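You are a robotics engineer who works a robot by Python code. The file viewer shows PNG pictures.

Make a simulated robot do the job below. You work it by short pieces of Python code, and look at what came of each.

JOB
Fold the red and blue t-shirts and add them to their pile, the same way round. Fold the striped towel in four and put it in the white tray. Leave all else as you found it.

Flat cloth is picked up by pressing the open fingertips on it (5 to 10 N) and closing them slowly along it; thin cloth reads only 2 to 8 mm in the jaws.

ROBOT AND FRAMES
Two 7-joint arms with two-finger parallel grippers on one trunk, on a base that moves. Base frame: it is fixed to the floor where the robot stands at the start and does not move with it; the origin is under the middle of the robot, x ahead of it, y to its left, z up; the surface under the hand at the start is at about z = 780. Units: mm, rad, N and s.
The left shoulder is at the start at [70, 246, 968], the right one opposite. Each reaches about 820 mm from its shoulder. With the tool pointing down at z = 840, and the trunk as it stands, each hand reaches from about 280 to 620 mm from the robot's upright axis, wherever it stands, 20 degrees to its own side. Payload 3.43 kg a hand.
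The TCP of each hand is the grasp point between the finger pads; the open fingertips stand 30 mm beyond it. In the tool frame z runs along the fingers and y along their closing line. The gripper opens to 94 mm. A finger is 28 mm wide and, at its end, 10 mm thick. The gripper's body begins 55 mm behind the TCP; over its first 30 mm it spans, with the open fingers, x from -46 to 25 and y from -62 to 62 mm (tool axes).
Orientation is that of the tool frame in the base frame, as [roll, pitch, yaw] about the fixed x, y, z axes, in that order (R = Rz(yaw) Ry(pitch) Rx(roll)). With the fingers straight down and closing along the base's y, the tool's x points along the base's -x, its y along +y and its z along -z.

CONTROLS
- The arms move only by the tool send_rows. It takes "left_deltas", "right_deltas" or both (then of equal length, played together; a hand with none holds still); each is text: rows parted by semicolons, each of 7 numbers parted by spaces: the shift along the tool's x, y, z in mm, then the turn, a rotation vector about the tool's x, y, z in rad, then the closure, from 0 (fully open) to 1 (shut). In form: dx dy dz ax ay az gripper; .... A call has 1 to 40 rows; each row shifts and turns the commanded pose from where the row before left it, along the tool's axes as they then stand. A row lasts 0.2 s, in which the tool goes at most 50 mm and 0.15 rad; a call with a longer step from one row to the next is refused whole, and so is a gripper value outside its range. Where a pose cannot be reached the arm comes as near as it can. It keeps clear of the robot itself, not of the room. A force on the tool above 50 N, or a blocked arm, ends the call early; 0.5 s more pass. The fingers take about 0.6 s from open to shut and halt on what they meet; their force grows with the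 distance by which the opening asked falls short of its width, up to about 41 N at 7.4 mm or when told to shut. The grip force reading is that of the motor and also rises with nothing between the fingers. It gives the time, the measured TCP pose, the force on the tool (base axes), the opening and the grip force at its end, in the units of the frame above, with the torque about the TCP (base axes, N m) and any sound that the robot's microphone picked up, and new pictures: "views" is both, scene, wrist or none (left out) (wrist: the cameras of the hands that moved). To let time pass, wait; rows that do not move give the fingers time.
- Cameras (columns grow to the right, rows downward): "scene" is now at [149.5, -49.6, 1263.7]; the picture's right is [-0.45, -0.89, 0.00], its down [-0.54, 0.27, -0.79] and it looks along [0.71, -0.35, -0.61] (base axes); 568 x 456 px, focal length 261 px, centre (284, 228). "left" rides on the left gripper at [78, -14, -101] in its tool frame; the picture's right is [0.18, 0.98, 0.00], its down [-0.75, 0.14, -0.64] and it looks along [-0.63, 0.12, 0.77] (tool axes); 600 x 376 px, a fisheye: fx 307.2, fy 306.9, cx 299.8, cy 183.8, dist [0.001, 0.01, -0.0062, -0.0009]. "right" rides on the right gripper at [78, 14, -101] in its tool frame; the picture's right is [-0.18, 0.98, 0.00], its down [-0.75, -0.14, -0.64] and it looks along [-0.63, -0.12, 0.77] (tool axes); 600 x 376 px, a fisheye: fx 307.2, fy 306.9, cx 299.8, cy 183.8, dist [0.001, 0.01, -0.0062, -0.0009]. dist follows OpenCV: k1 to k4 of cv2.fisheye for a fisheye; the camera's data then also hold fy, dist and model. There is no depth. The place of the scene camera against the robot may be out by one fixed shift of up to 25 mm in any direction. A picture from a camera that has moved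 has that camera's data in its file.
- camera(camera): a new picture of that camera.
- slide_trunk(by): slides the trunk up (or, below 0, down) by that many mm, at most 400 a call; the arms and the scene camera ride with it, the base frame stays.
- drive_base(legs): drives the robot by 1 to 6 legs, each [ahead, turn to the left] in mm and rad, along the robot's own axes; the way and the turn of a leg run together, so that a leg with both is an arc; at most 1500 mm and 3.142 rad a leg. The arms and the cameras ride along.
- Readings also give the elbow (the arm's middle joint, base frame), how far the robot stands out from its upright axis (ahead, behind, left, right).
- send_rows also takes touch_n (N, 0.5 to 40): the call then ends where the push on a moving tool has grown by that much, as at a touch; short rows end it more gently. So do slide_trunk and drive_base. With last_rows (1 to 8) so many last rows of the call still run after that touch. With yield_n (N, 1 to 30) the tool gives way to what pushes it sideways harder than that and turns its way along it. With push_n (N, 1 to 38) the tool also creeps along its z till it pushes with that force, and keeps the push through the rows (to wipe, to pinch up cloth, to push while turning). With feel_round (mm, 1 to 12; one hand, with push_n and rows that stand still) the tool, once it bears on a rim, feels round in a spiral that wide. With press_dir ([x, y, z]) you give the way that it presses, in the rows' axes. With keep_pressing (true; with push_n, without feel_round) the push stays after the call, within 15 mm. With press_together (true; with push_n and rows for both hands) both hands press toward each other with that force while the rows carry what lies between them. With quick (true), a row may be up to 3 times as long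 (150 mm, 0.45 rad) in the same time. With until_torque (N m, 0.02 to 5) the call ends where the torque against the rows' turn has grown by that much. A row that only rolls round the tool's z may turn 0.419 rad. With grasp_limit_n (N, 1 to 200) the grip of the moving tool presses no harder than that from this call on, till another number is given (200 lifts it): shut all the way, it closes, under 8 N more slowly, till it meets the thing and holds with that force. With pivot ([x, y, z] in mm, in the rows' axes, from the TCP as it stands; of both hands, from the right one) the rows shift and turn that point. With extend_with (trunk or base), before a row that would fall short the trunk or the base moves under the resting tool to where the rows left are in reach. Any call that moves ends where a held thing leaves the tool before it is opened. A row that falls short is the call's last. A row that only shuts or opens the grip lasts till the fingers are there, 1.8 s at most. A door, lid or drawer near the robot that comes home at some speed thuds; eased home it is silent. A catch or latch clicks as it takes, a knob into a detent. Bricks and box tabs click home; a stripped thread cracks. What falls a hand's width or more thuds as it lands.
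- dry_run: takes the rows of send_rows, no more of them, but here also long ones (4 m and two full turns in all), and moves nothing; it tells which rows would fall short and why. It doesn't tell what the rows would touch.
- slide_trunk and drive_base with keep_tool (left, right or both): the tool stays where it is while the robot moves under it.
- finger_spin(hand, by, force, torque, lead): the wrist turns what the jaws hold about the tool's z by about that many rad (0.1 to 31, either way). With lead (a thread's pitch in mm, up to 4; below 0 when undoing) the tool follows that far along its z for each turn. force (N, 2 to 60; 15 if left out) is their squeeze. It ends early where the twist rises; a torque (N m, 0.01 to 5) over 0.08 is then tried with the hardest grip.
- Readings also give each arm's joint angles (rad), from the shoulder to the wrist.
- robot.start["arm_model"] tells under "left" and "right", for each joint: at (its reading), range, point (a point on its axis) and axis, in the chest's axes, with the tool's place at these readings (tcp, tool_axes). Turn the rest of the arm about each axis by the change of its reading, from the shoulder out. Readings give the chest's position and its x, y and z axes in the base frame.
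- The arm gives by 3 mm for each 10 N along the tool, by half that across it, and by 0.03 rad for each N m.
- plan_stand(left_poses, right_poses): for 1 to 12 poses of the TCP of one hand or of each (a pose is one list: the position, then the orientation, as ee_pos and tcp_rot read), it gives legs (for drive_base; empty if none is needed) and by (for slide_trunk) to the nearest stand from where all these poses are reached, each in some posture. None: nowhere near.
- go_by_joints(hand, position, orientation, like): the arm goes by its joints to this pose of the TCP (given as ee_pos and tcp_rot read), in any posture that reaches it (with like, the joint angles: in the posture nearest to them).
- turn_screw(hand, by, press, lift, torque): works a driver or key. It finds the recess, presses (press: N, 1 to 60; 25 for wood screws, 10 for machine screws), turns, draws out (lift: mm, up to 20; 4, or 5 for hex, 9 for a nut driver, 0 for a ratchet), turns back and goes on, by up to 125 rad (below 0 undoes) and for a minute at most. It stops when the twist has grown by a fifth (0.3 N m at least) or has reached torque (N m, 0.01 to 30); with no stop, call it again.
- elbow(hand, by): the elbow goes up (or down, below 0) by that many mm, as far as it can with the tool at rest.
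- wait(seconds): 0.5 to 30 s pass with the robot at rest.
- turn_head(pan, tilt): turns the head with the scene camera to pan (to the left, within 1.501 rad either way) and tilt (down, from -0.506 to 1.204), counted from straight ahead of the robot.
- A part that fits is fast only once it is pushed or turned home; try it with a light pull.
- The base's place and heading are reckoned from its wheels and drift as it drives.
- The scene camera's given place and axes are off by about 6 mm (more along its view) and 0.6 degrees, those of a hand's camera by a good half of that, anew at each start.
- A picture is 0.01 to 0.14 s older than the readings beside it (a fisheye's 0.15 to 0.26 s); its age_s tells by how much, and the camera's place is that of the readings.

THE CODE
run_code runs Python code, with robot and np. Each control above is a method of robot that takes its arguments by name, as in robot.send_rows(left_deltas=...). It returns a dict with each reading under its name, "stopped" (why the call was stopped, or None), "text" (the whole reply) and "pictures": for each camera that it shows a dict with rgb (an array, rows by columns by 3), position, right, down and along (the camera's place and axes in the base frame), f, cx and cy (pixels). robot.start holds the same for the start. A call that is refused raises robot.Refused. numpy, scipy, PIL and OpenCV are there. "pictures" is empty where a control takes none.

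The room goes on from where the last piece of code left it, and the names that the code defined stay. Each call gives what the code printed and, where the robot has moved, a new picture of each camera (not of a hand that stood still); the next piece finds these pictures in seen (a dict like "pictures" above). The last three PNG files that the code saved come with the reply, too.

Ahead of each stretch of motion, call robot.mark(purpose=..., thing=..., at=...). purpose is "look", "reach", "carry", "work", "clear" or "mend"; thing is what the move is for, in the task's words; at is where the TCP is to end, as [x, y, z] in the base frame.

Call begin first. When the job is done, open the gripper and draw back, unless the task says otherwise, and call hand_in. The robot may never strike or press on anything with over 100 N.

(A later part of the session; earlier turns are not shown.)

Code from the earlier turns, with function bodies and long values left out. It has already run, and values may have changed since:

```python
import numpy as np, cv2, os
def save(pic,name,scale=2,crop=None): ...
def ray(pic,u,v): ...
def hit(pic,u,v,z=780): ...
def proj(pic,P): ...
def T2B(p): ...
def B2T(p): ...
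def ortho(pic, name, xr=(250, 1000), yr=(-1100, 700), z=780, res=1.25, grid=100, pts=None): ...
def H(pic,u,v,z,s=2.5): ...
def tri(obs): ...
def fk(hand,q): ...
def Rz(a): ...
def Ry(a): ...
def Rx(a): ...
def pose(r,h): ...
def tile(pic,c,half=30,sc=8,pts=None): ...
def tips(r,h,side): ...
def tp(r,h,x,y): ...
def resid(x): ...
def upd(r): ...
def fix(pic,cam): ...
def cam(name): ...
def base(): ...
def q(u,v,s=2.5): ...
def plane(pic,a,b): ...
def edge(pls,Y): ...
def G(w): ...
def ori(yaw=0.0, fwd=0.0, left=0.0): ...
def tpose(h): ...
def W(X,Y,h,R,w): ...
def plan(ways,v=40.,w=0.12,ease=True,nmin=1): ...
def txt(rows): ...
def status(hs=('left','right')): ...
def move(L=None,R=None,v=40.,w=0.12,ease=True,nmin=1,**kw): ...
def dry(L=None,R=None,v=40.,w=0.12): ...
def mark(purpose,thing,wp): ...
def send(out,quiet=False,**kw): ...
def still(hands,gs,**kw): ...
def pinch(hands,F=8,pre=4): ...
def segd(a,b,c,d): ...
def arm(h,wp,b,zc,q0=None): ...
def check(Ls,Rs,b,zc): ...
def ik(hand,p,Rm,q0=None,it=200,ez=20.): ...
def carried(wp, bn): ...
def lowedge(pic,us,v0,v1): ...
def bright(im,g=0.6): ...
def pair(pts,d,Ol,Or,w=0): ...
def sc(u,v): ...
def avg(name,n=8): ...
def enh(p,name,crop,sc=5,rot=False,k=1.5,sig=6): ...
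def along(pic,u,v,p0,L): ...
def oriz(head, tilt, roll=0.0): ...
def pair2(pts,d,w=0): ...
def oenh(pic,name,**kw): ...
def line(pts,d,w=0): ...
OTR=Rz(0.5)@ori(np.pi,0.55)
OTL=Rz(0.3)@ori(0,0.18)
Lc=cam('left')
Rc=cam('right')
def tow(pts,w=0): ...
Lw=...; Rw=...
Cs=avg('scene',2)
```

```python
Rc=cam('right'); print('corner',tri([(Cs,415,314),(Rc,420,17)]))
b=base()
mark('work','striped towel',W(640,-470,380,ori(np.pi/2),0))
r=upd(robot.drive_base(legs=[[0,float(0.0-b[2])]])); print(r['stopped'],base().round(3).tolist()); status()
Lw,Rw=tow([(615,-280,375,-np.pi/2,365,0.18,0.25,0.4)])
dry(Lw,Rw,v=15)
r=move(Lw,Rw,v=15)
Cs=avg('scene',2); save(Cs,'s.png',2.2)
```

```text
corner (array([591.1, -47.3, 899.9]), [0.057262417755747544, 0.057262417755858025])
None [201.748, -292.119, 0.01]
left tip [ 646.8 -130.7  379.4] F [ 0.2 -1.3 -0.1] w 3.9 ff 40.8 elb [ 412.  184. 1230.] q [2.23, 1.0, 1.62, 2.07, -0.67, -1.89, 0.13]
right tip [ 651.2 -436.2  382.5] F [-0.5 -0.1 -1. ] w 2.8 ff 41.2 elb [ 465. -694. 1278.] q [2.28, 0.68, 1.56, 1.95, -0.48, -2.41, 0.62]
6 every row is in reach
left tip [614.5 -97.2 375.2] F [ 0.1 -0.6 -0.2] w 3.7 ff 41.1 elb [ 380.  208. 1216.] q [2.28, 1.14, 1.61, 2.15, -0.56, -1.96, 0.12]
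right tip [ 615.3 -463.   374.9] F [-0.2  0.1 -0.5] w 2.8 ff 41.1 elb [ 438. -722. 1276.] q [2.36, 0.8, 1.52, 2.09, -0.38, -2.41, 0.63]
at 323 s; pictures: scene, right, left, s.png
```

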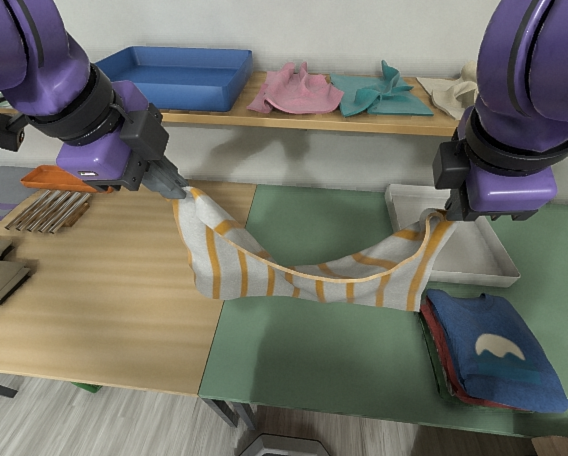

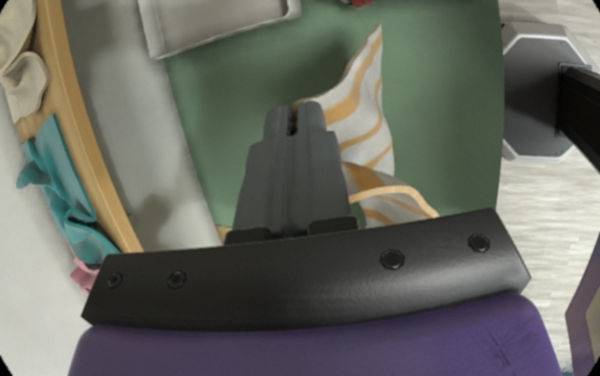

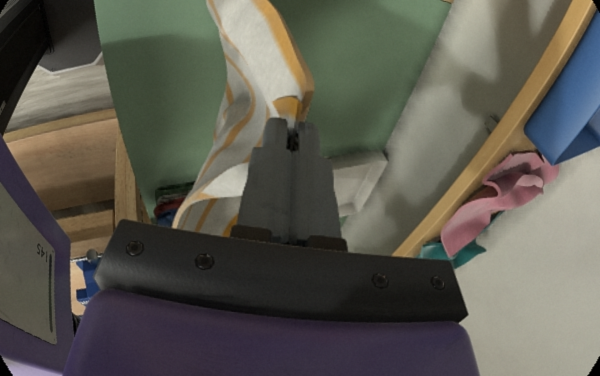

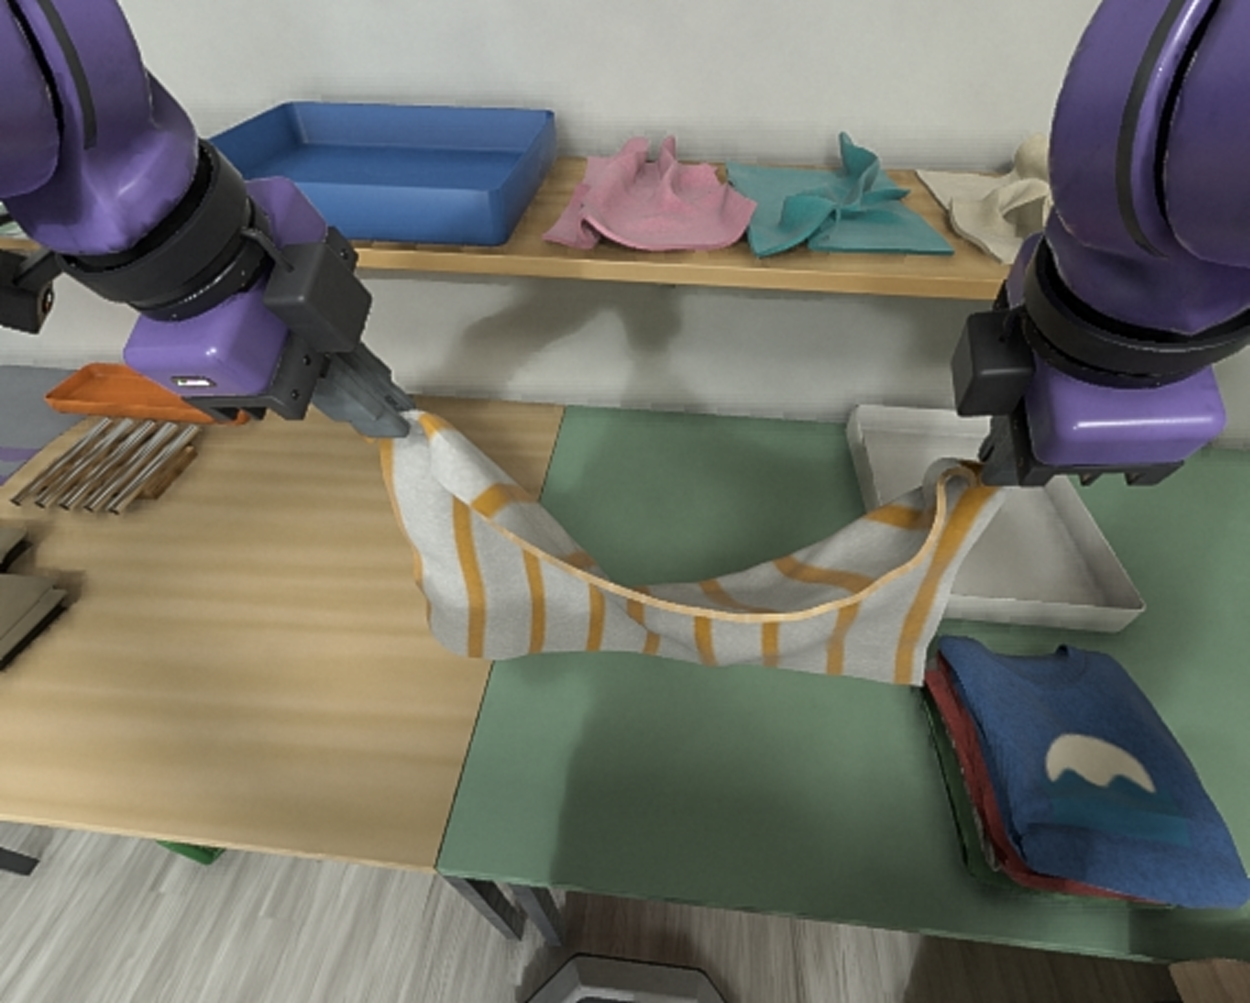

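```python
Lw,Rw=tow([(625,-258,320,-np.pi/2,440,0.15,0.25,0.3)])
dry(Lw,Rw,v=15)
r=move(Lw,Rw,v=15)
Cs=avg('scene',2); save(Cs,'s.png',2.2); Lc=cam('left'); Rc=cam('right')
```

```text
8 every row is in reach
left tip [626.  -38.8 319.4] F [-0.2 -0.7 -0.2] w 3.7 ff 41.5 elb [ 356.  228. 1180.] q [2.19, 1.3, 1.52, 2.16, -0.6, -1.98, -0.04]
right tip [ 625.1 -476.8  319.7] F [-0.1 -0.2 -0.1] w 2.5 ff 40.9 elb [ 451. -735. 1243.] q [2.2, 0.86, 1.51, 2.12, -0.48, -2.36, 0.58]
at 328 s; pictures: scene, right, left, s.png
```

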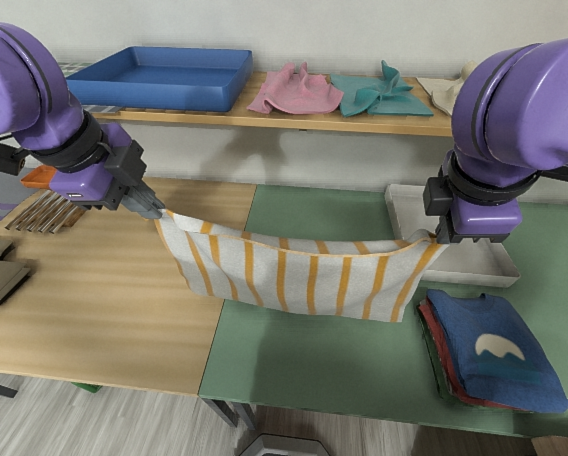

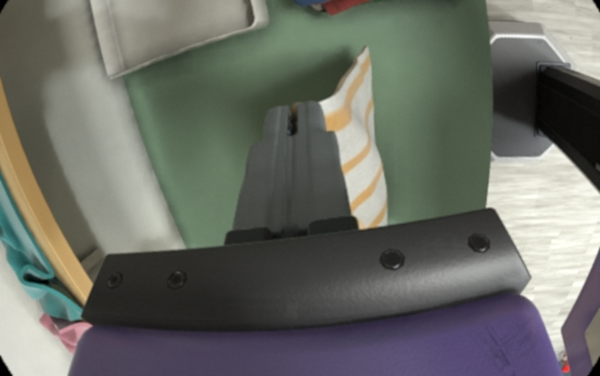

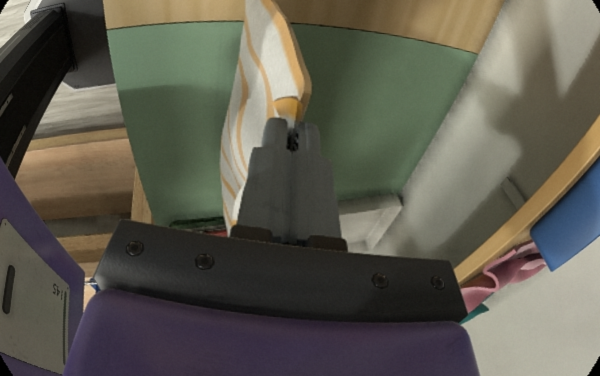

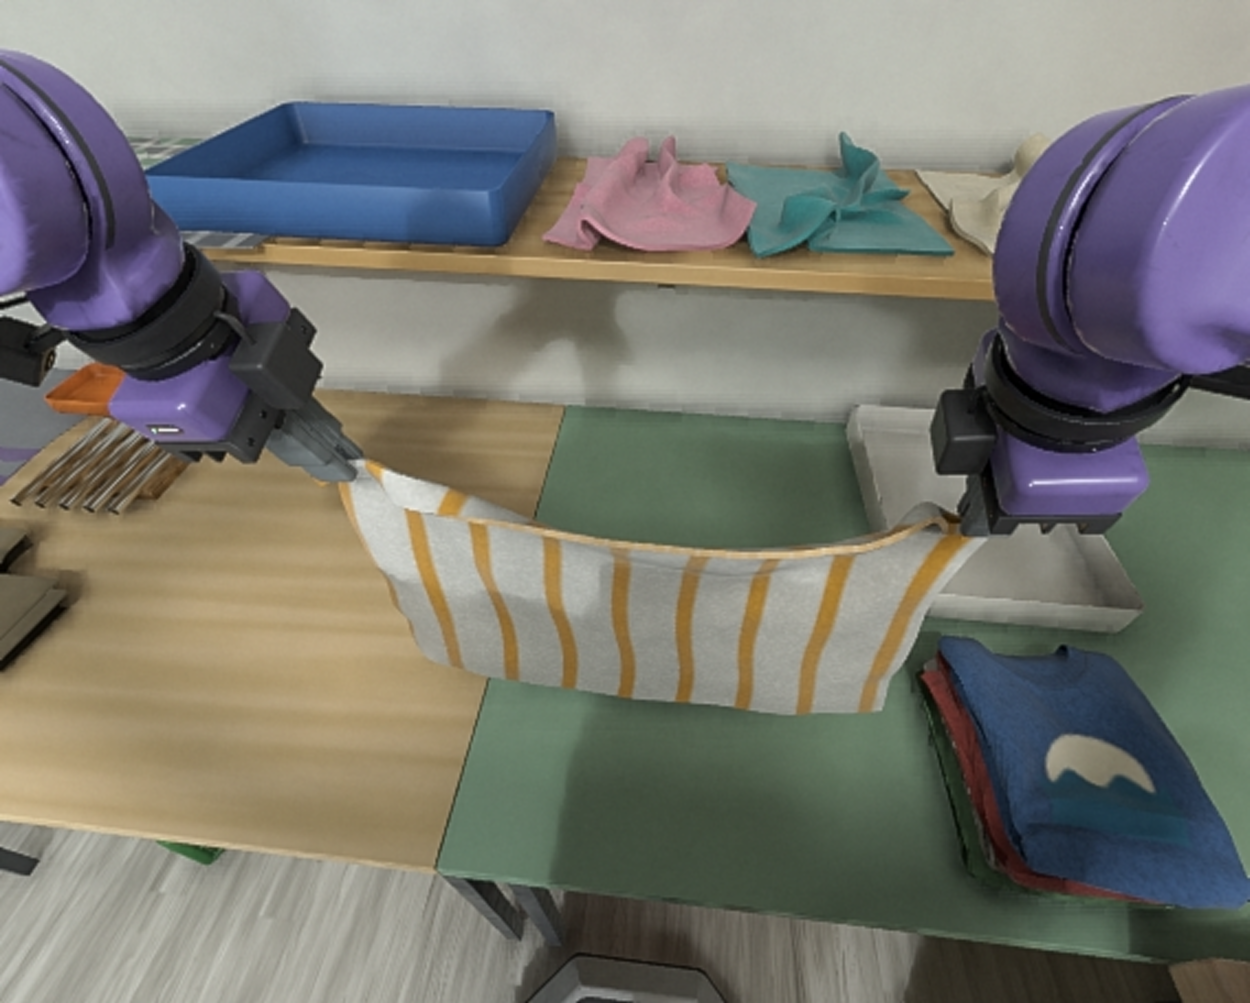

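```python
print(status())
p=cam('scene'); save(p,'s.png',2)
```

```text
left tip [626.  -38.8 319.4] F [-0.2 -0.7 -0.2] w 3.7 ff 41.5 elb [ 356.  228. 1180.] q [2.19, 1.3, 1.52, 2.16, -0.6, -1.98, -0.04]
right tip [ 625.1 -476.8  319.7] F [-0.1 -0.2 -0.1] w 2.5 ff 40.9 elb [ 451. -735. 1243.] q [2.2, 0.86, 1.51, 2.12, -0.48, -2.36, 0.58]
None
at 330 s; pictures: s.png
```

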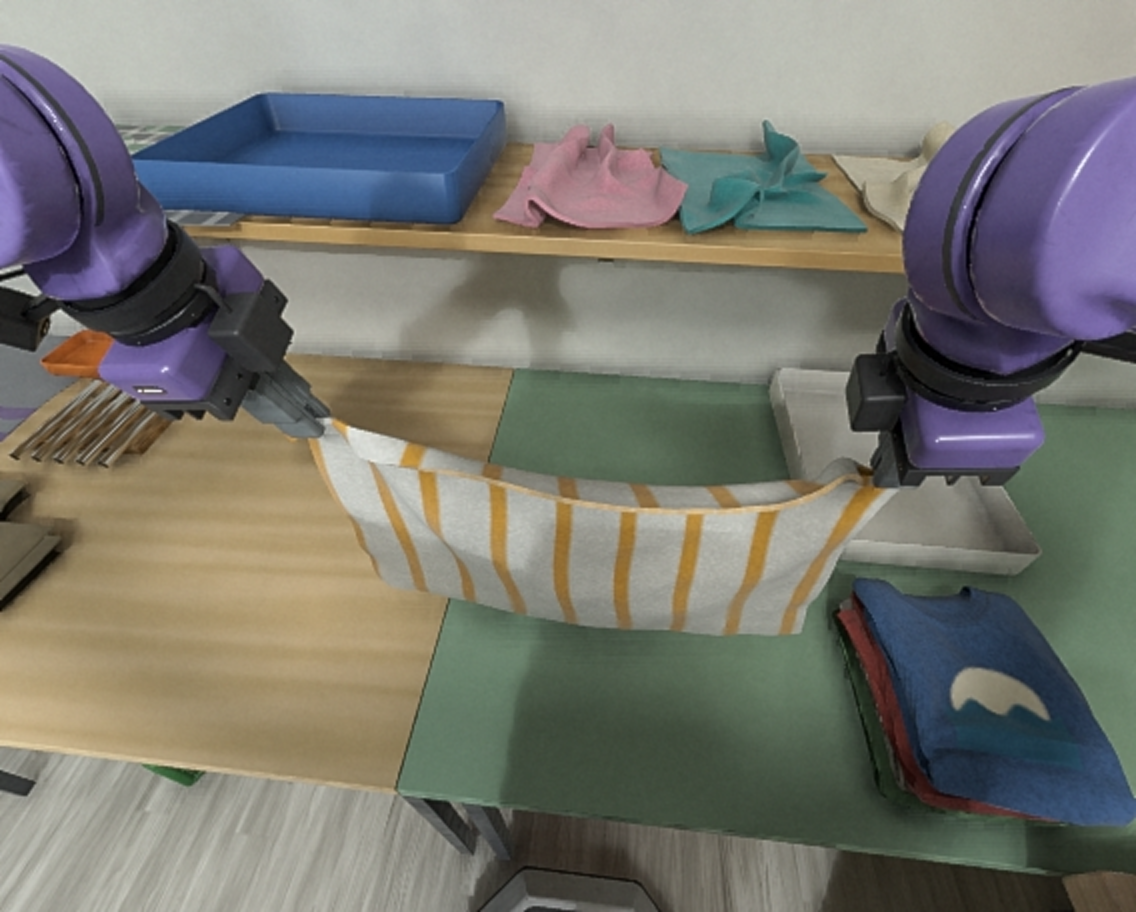

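```python
A=-np.pi/2
P1=[(655,-258,285,A,448,0.15,0.25,0.3),(700,-258,237,A,450,0.15,0.25,0.3),(750,-258,183,A,450,0.15,0.25,0.3),(795,-258,135,A,450,0.15,0.25,0.3)]
P2=[(745,-258,108,A,450,0.15,0.25,0.4),(700,-258,68,A,450,0.15,0.25,0.5),(668,-258,14,A,450,0.15,0.25,0.55)]
Ls,Rs=tow(P1+P2)
check(Ls,Rs,base(),1118)
print(dry(Ls,Rs,40))
pl=cam('left'); pr=cam('right'); save(pl,'l.png',1.5); save(pr,'r.png',1.5)
```

```text
err 0 0 gap 317 (2, 2) vise 72 j4 2.12 2.08 j7 -0.03 0.92 elb [ 381.  223. 1138.] [ 493. -727. 1154.]
err 0 0 gap 319 (2, 2) vise 65 j4 2.02 1.98 j7 -0.21 0.55 elb [ 395.  217. 1138.] [ 498. -723. 1138.]
err 0 0 gap 319 (2, 2) vise 68 j4 1.86 1.83 j7 -0.37 0.26 elb [ 420.  203. 1138.] [ 507. -711. 1138.]
err 0 0 gap 319 (2, 2) vise 73 j4 1.67 1.64 j7 -0.51 0.07 elb [ 449.  183. 1138.] [ 522. -690. 1138.]
err 0 0 gap 319 (2, 2) vise 66 j4 1.98 1.94 j7 -0.42 0.26 elb [ 404.  212. 1138.] [ 501. -719. 1138.]
err 0 0 gap 319 (2, 2) vise 63 j4 2.2 2.15 j7 -0.28 0.47 elb [ 369.  227. 1138.] [ 491. -730. 1138.]
err 0 0 gap 319 (2, 2) vise 66 j4 2.27 2.22 j7 -0.07 0.67 elb [ 366.  229. 1138.] [ 502. -718. 1138.]
13 every row is in reach
None
at 330 s; pictures: scene, l.png, r.png
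```

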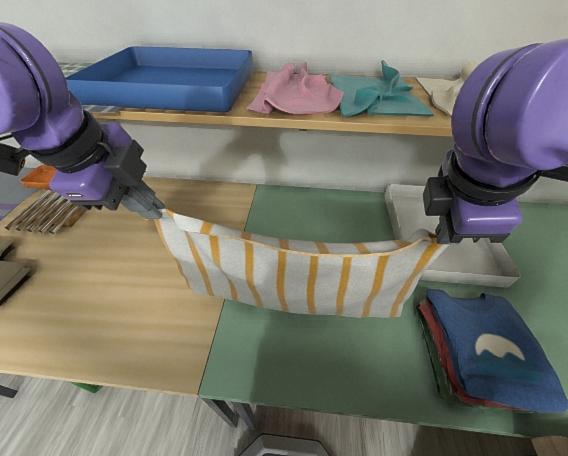

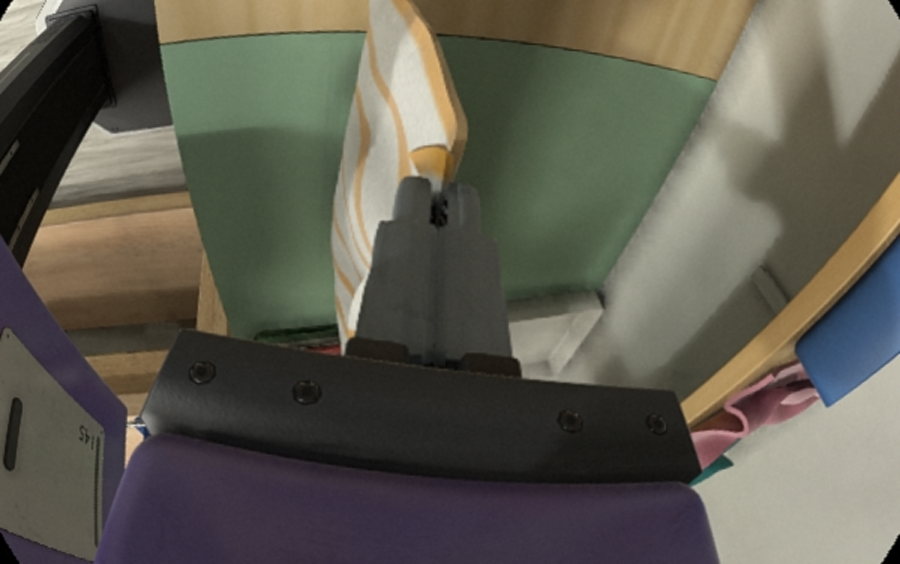

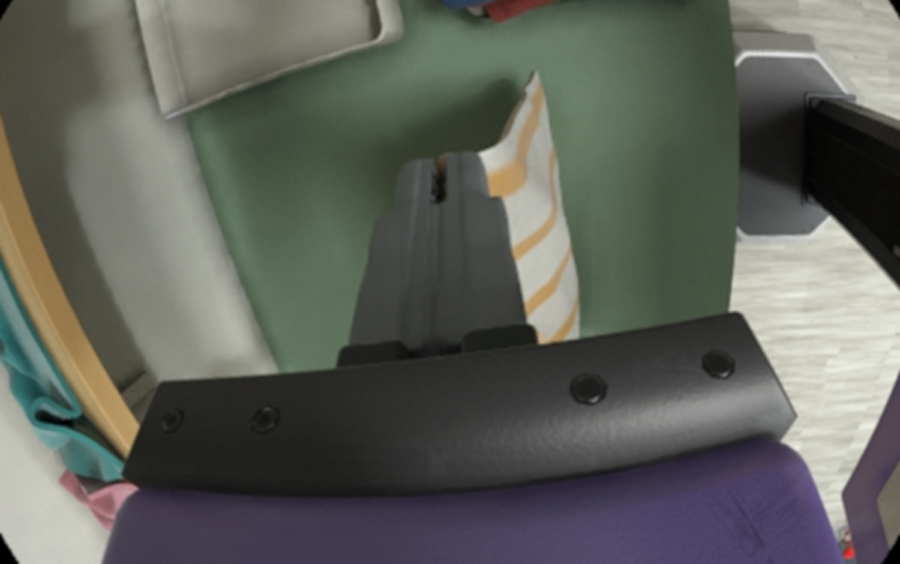

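```python
Ls,Rs=tow(P1)
mark('work','striped towel',Rs[-1])
r=move(L=Ls,R=Rs,v=30)
status()
p=avg('scene',3); save(p,'s.png',2)
ortho(p,'o.png',(480,900),(-620,100),781,0.7,50)
```

```text
left tip [793.8 -33.9 134. ] F [ 0.4 -0.9  0. ] w 3.7 ff 41.0 elb [ 450.  184. 1139.] q [1.72, 1.0, 1.4, 1.69, -1.16, -1.41, -0.51]
right tip [ 794.  -484.9  134.2] F [-0.4  0.  -0.6] w 2.5 ff 40.9 elb [ 522. -693. 1117.] q [1.57, 0.68, 1.58, 1.66, -1.3, -1.99, 0.1]
left tip [793.8 -33.9 134. ] F [ 0.4 -0.9  0. ] w 3.7 ff 41.0 elb [ 450.  184. 1139.] q [1.72, 1.0, 1.4, 1.69, -1.16, -1.41, -0.51]
right tip [ 794.  -484.9  134.2] F [-0.4  0.  -0.6] w 2.5 ff 40.9 elb [ 522. -693. 1117.] q [1.57, 0.68, 1.58, 1.66, -1.3, -1.99, 0.1]
at 333 s; pictures: scene, right, left, s.png, o.png
```

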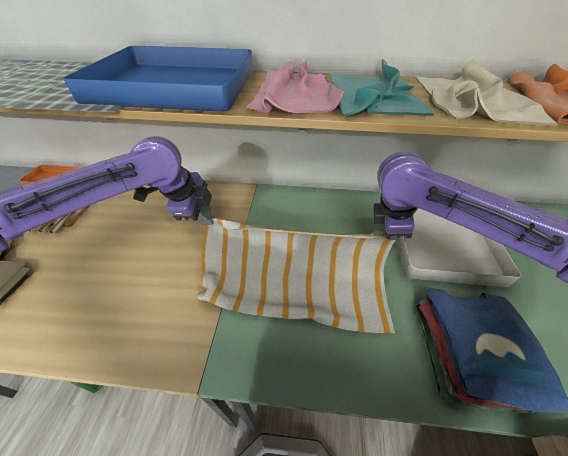

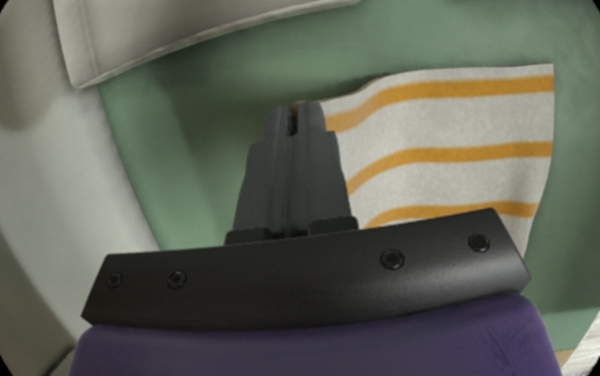

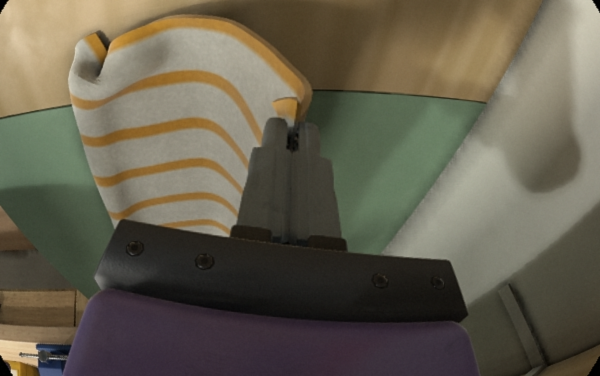

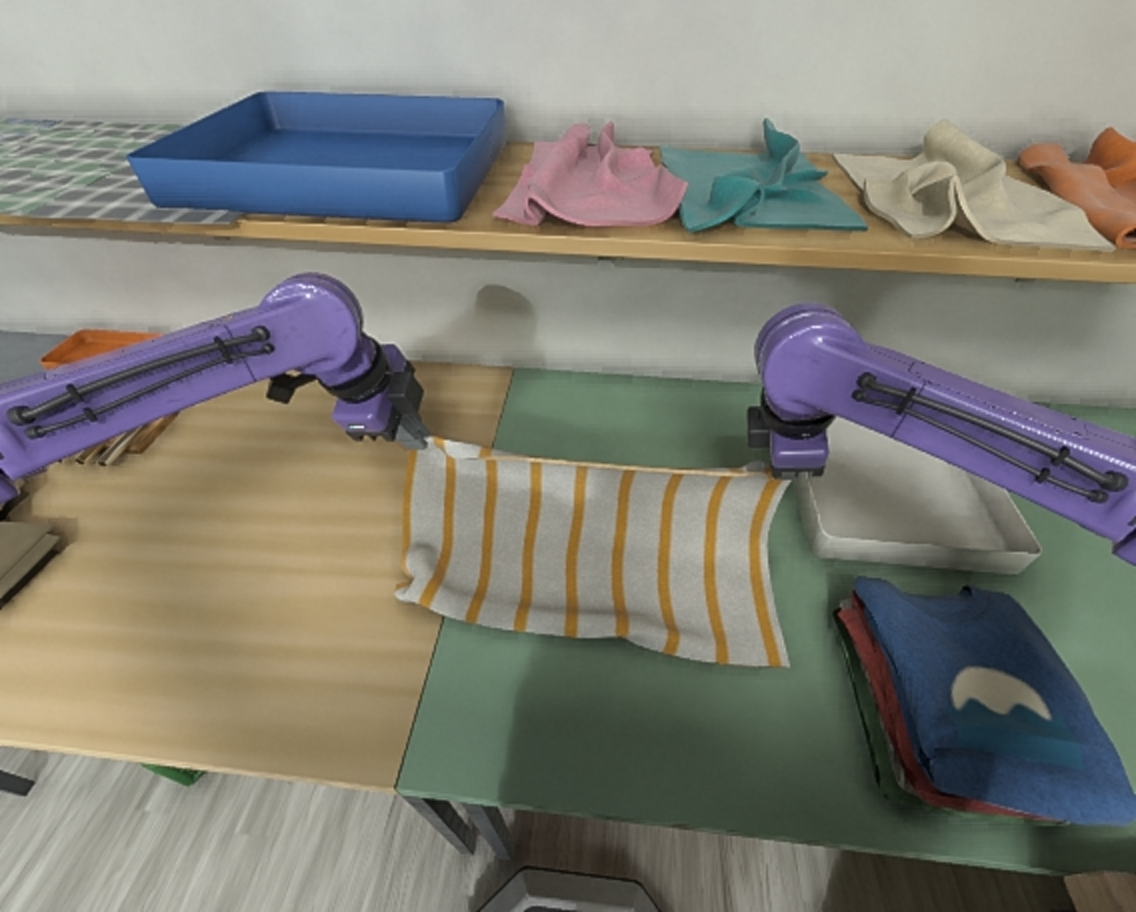

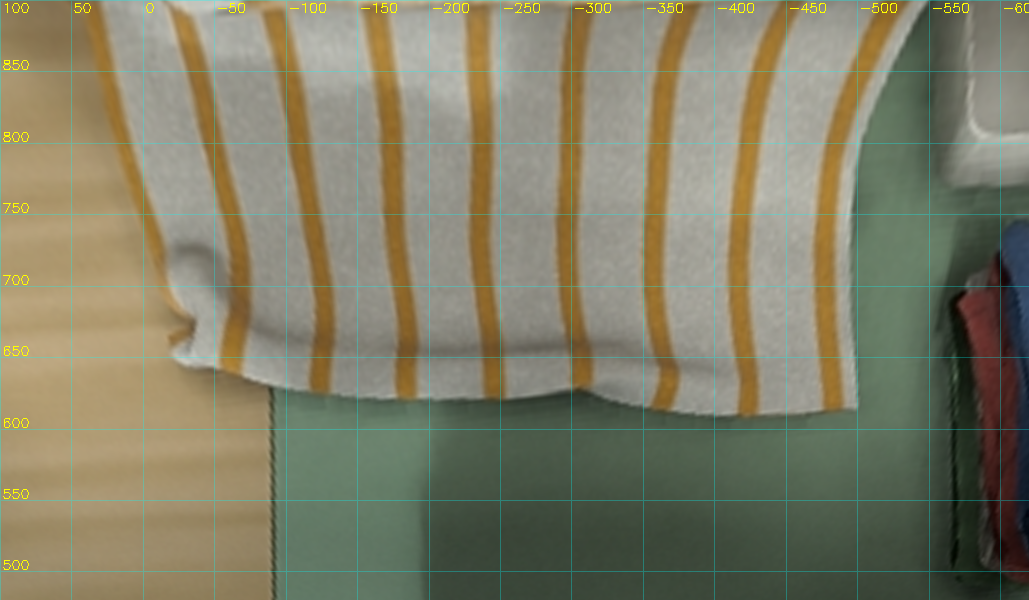

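```python
pl=avg('left',4); pr=avg('right',4)
enh(pl,'l.png',(40,0,330,240),4)
enh(p,'s.png',(180,200,420,350),5)
ortho(pl,'o.png',(560,860),(-300,80),783,0.4,50)
```

```text
at 333 s; pictures: l.png, s.png, o.png
```

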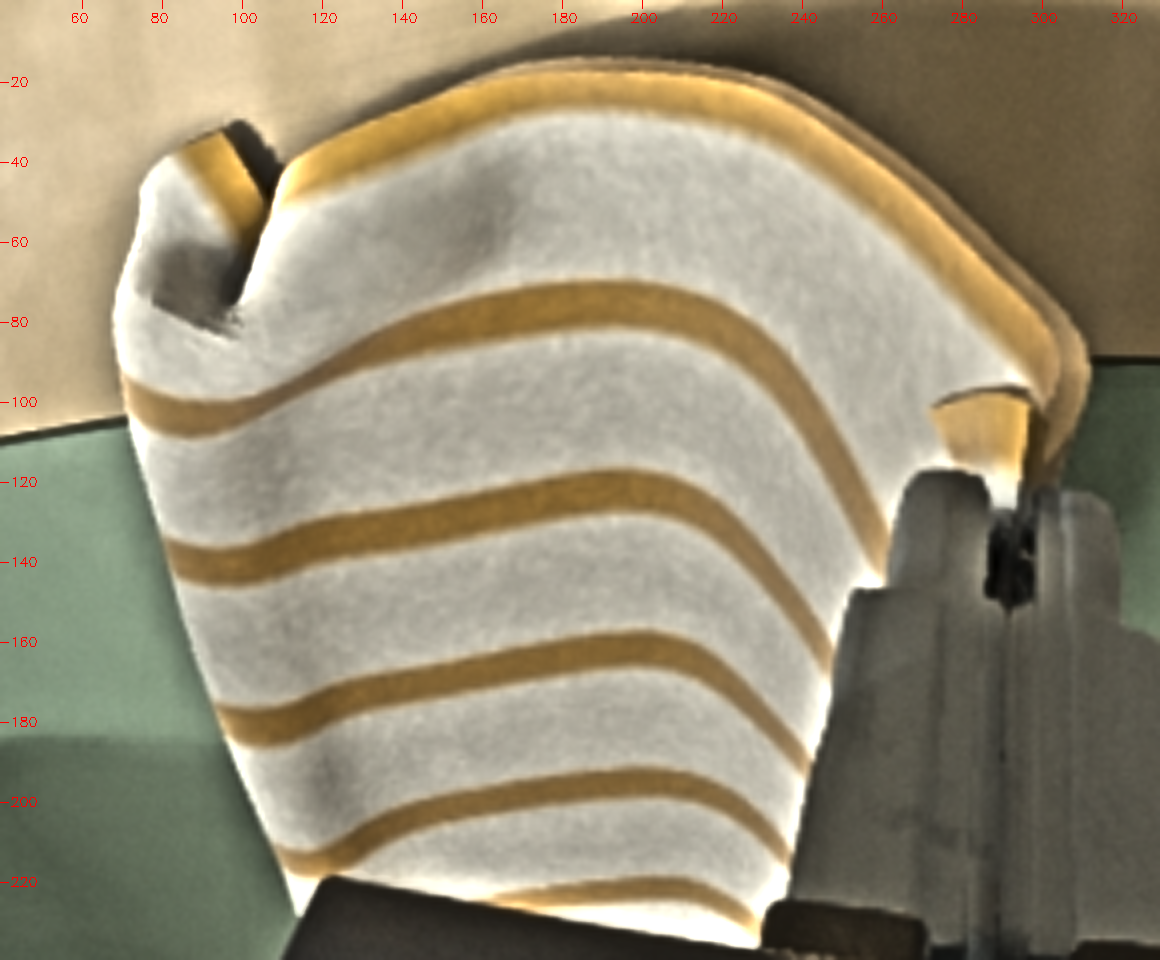

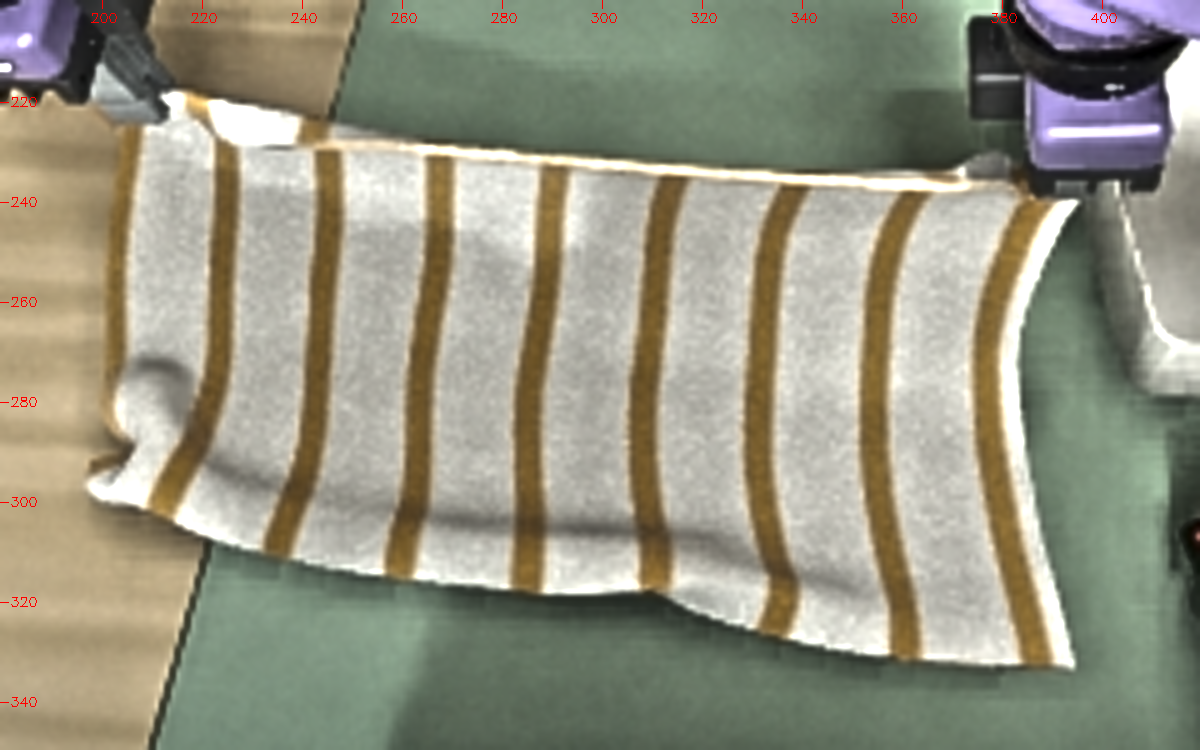

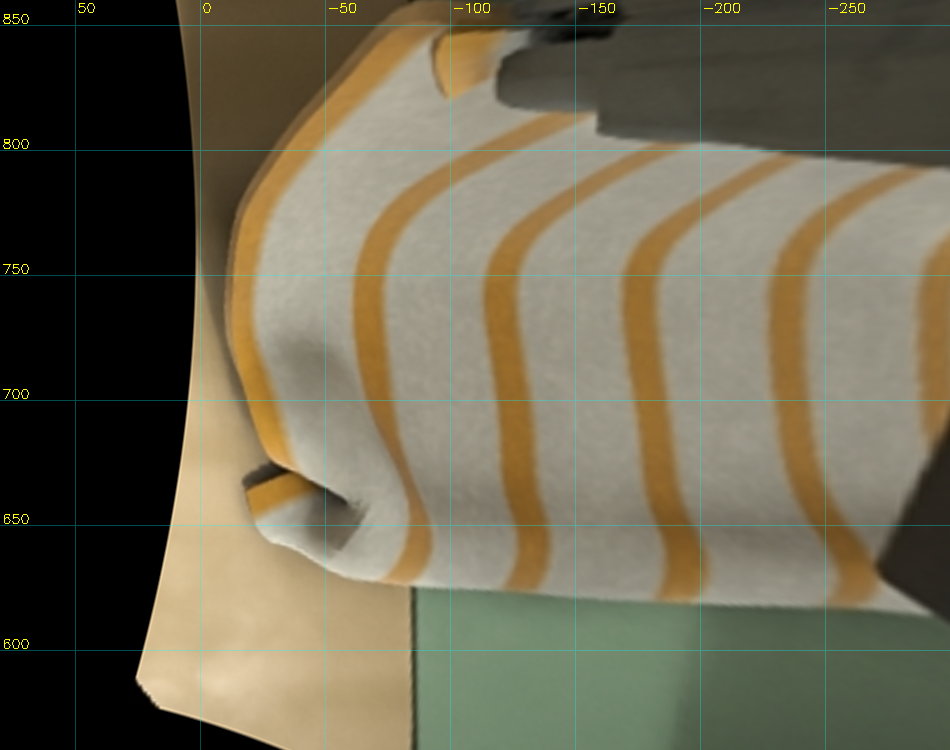

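```python
Ls,Rs=tow([(862,-258,138,A,450,0.15,0.25,0.55)])
check(Ls,Rs,base(),1118)
mark('mend','striped towel',Rs[-1])
r=move(L=Ls,R=Rs,v=35)
p=avg('scene',3); pl=avg('left',3)
enh(pl,'l.png',(20,0,330,240),3.5)
enh(p,'s.png',(180,180,420,330),5)
ortho(p,'o.png',(560,900),(-620,100),781,0.7,50)
```

```text
err 0 0 gap 319 (2, 2) vise 76 j4 1.58 1.55 j7 -0.6 0.02 elb [ 462.  172. 1138.] [ 528. -678. 1138.]
left tip [861.9 -32.3 138. ] F [ 0.1 -1.3  0.3] w 3.7 ff 40.9 elb [ 462.  175. 1126.] q [1.61, 0.95, 1.47, 1.6, -1.46, -1.15, -0.59]
right tip [ 861.6 -483.5  138.5] F [-0.5  0.3 -0.8] w 2.5 ff 41.7 elb [ 530. -681. 1102.] q [1.49, 0.63, 1.62, 1.56, -1.67, -1.78, 0.02]
at 335 s; pictures: scene, right, left, l.png, s.png, o.png
```

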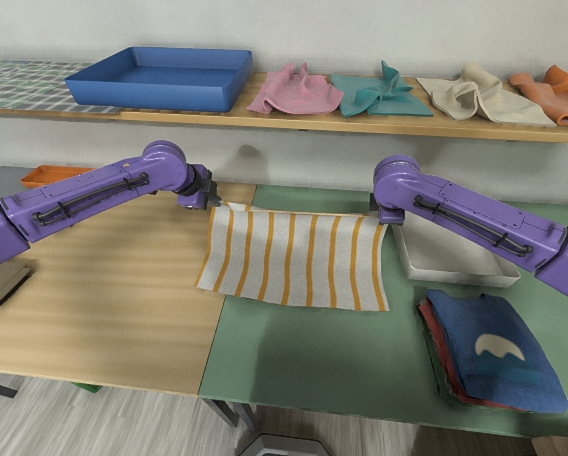

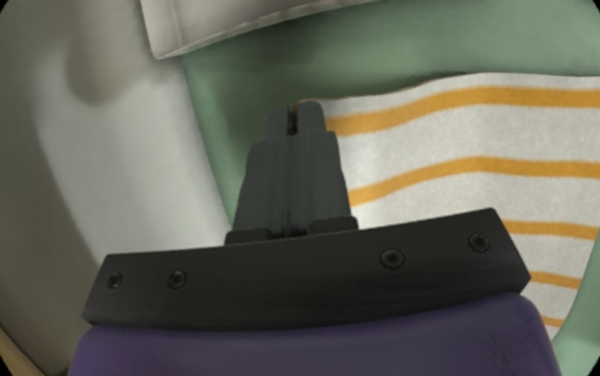

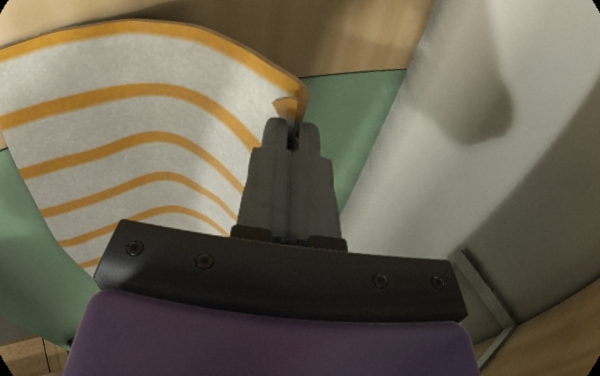

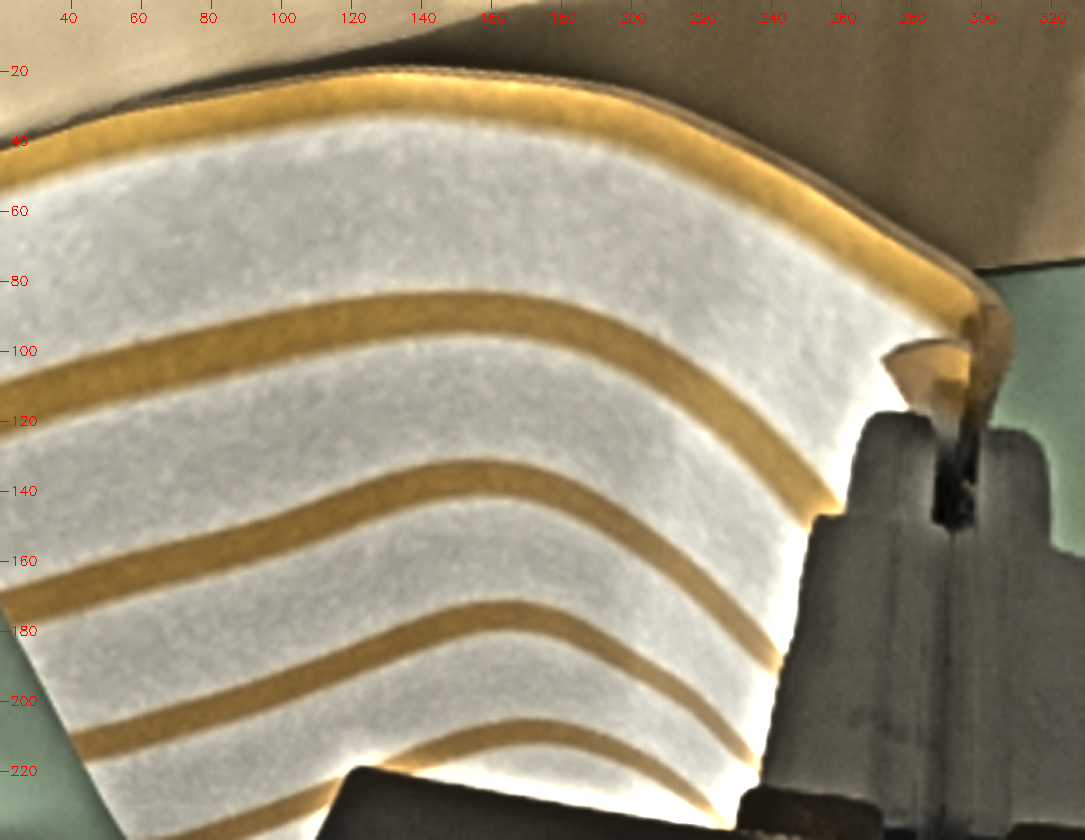

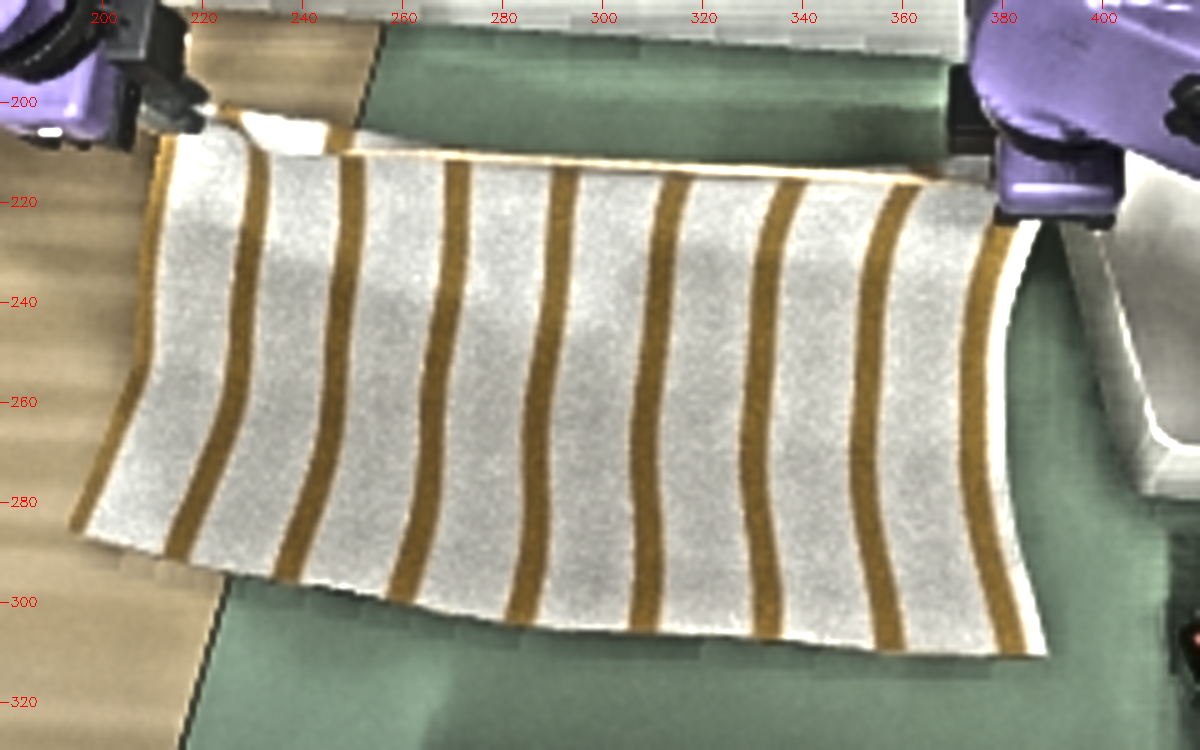

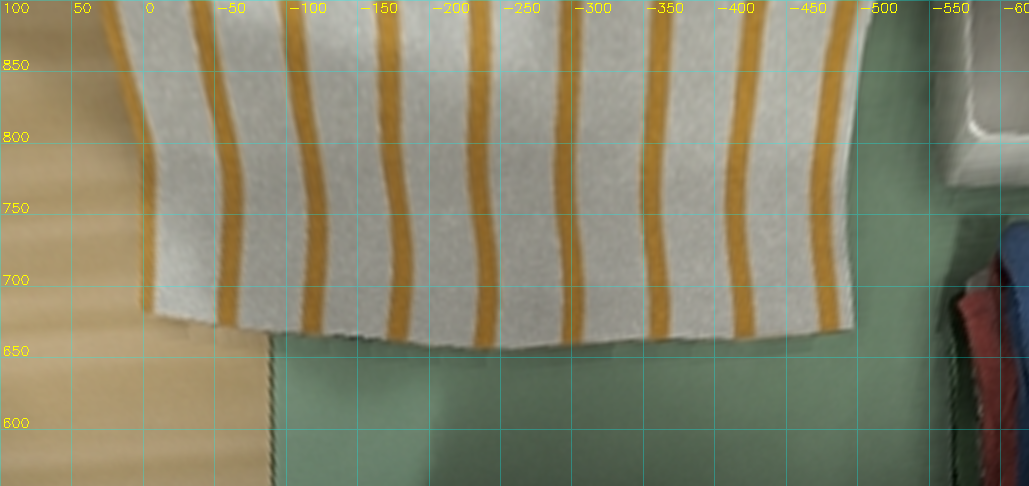

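```python
Ls,Rs=tow([(815,-257,126,A-0.01,451,0.15,0.25,0.55),(765,-256,100,A-0.02,452,0.15,0.25,0.55),(715,-255,48,A-0.03,453,0.15,0.25,0.55)])
mark('work','striped towel',Rs[-1])
r=move(L=Ls,R=Rs,v=25)
p=avg('scene',3); pl=avg('left',3); pr=avg('right',3)
enh(p,'s.png',(170,200,420,340),4.5)
ortho(pl,'l.png',(600,880),(-260,80),785,0.4,50)
ortho(pr,'r.png',(600,880),(-580,-240),785,0.4,50)
```

```text
left tip [721.6 -28.8  48.4] F [ 0.3 -1.2  0.2] w 3.7 ff 41.3 elb [ 373.  228. 1107.] q [1.52, 1.3, 1.31, 2.13, -1.86, -0.98, -0.36]
right tip [ 708.7 -481.5   47.8] F [ 0.   0.  -0.2] w 2.5 ff 41.6 elb [ 486. -735. 1073.] q [1.36, 0.86, 1.44, 2.13, -1.82, -1.88, 0.49]
at 338 s; pictures: scene, right, left, s.png, l.png, r.png
```

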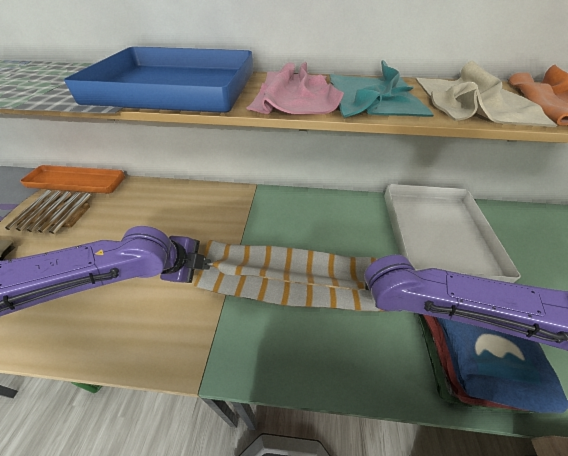

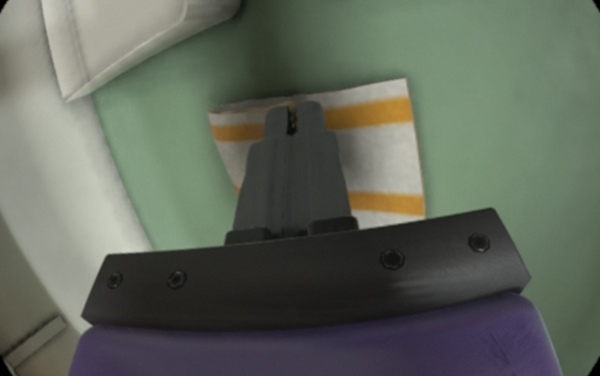

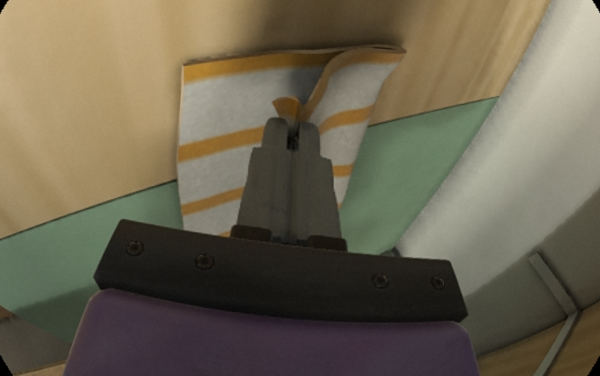

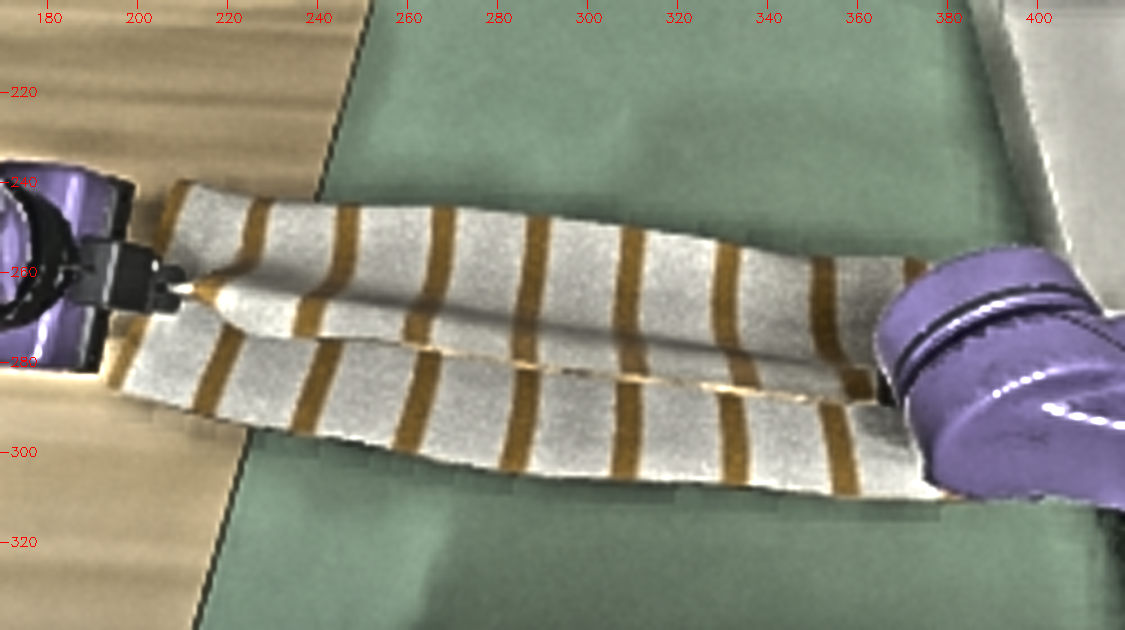

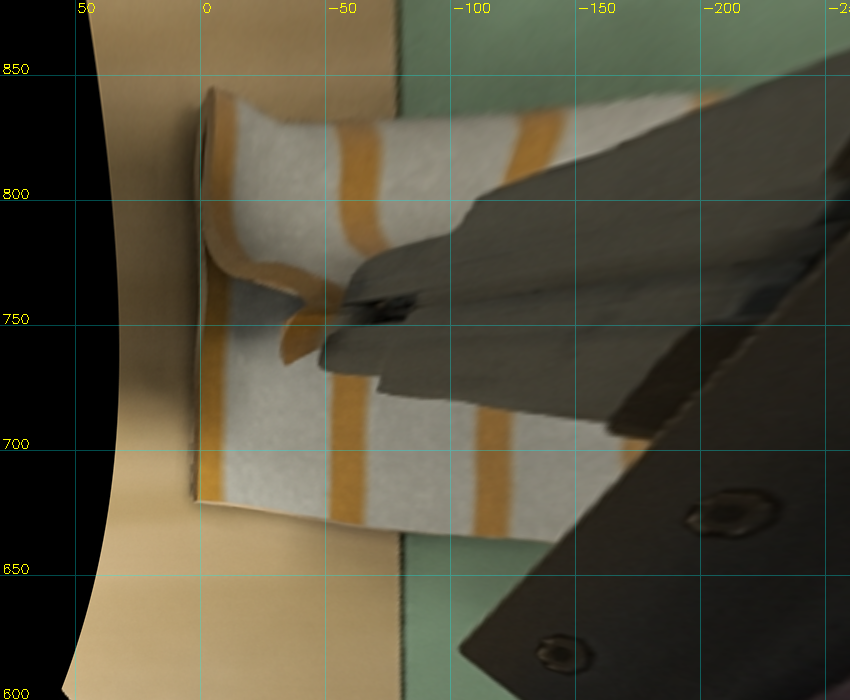

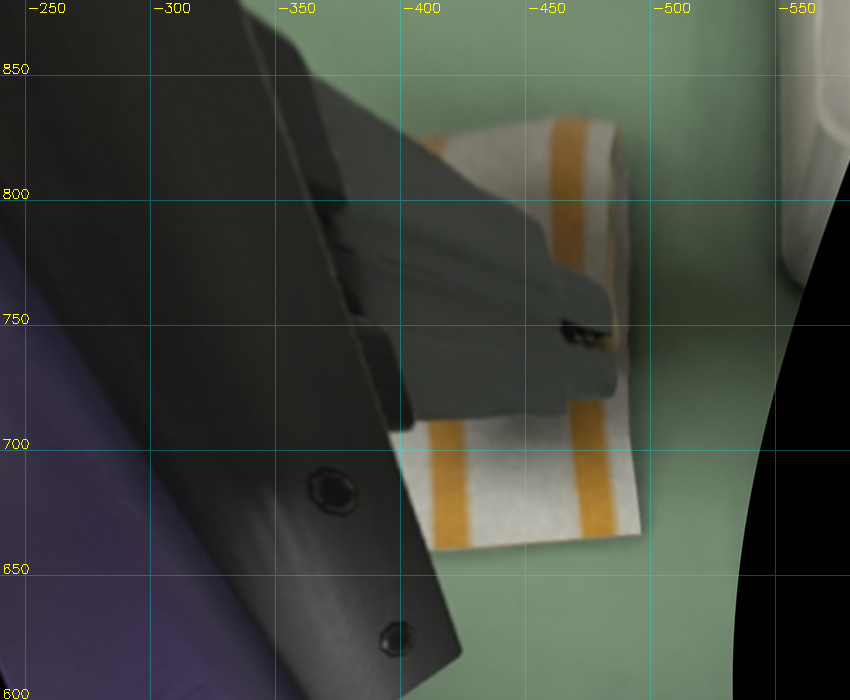

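```python
a=A-0.059
Ls,Rs=tow([(699,-255,32,A-0.05,455,0.15,0.25,0.5),(692,-255,18,a,455,0.15,0.25,0.45)])
mark('work','striped towel',Rs[-1])
r=move(L=Ls,R=Rs,v=15)
p=avg('scene',3); pl=avg('left',3); pr=avg('right',3)
enh(p,'s.png',(170,200,420,340),4.5)
ortho(pl,'l.png',(600,880),(-260,80),785,0.4,50)
ortho(pr,'r.png',(600,880),(-580,-240),785,0.4,50)
```

```text
left tip [705.7 -27.8  17.7] F [-0.1 -1.5  0.3] w 3.7 ff 40.6 elb [ 378.  226. 1103.] q [1.5, 1.28, 1.26, 2.09, -1.8, -0.97, -0.43]
right tip [ 677.9 -481.8   18.2] F [-0.5  0.6  0.2] w 2.5 ff 40.5 elb [ 487. -732. 1068.] q [1.35, 0.84, 1.4, 2.13, -1.74, -1.91, 0.56]
at 339 s; pictures: scene, right, left, s.png, l.png, r.png
```

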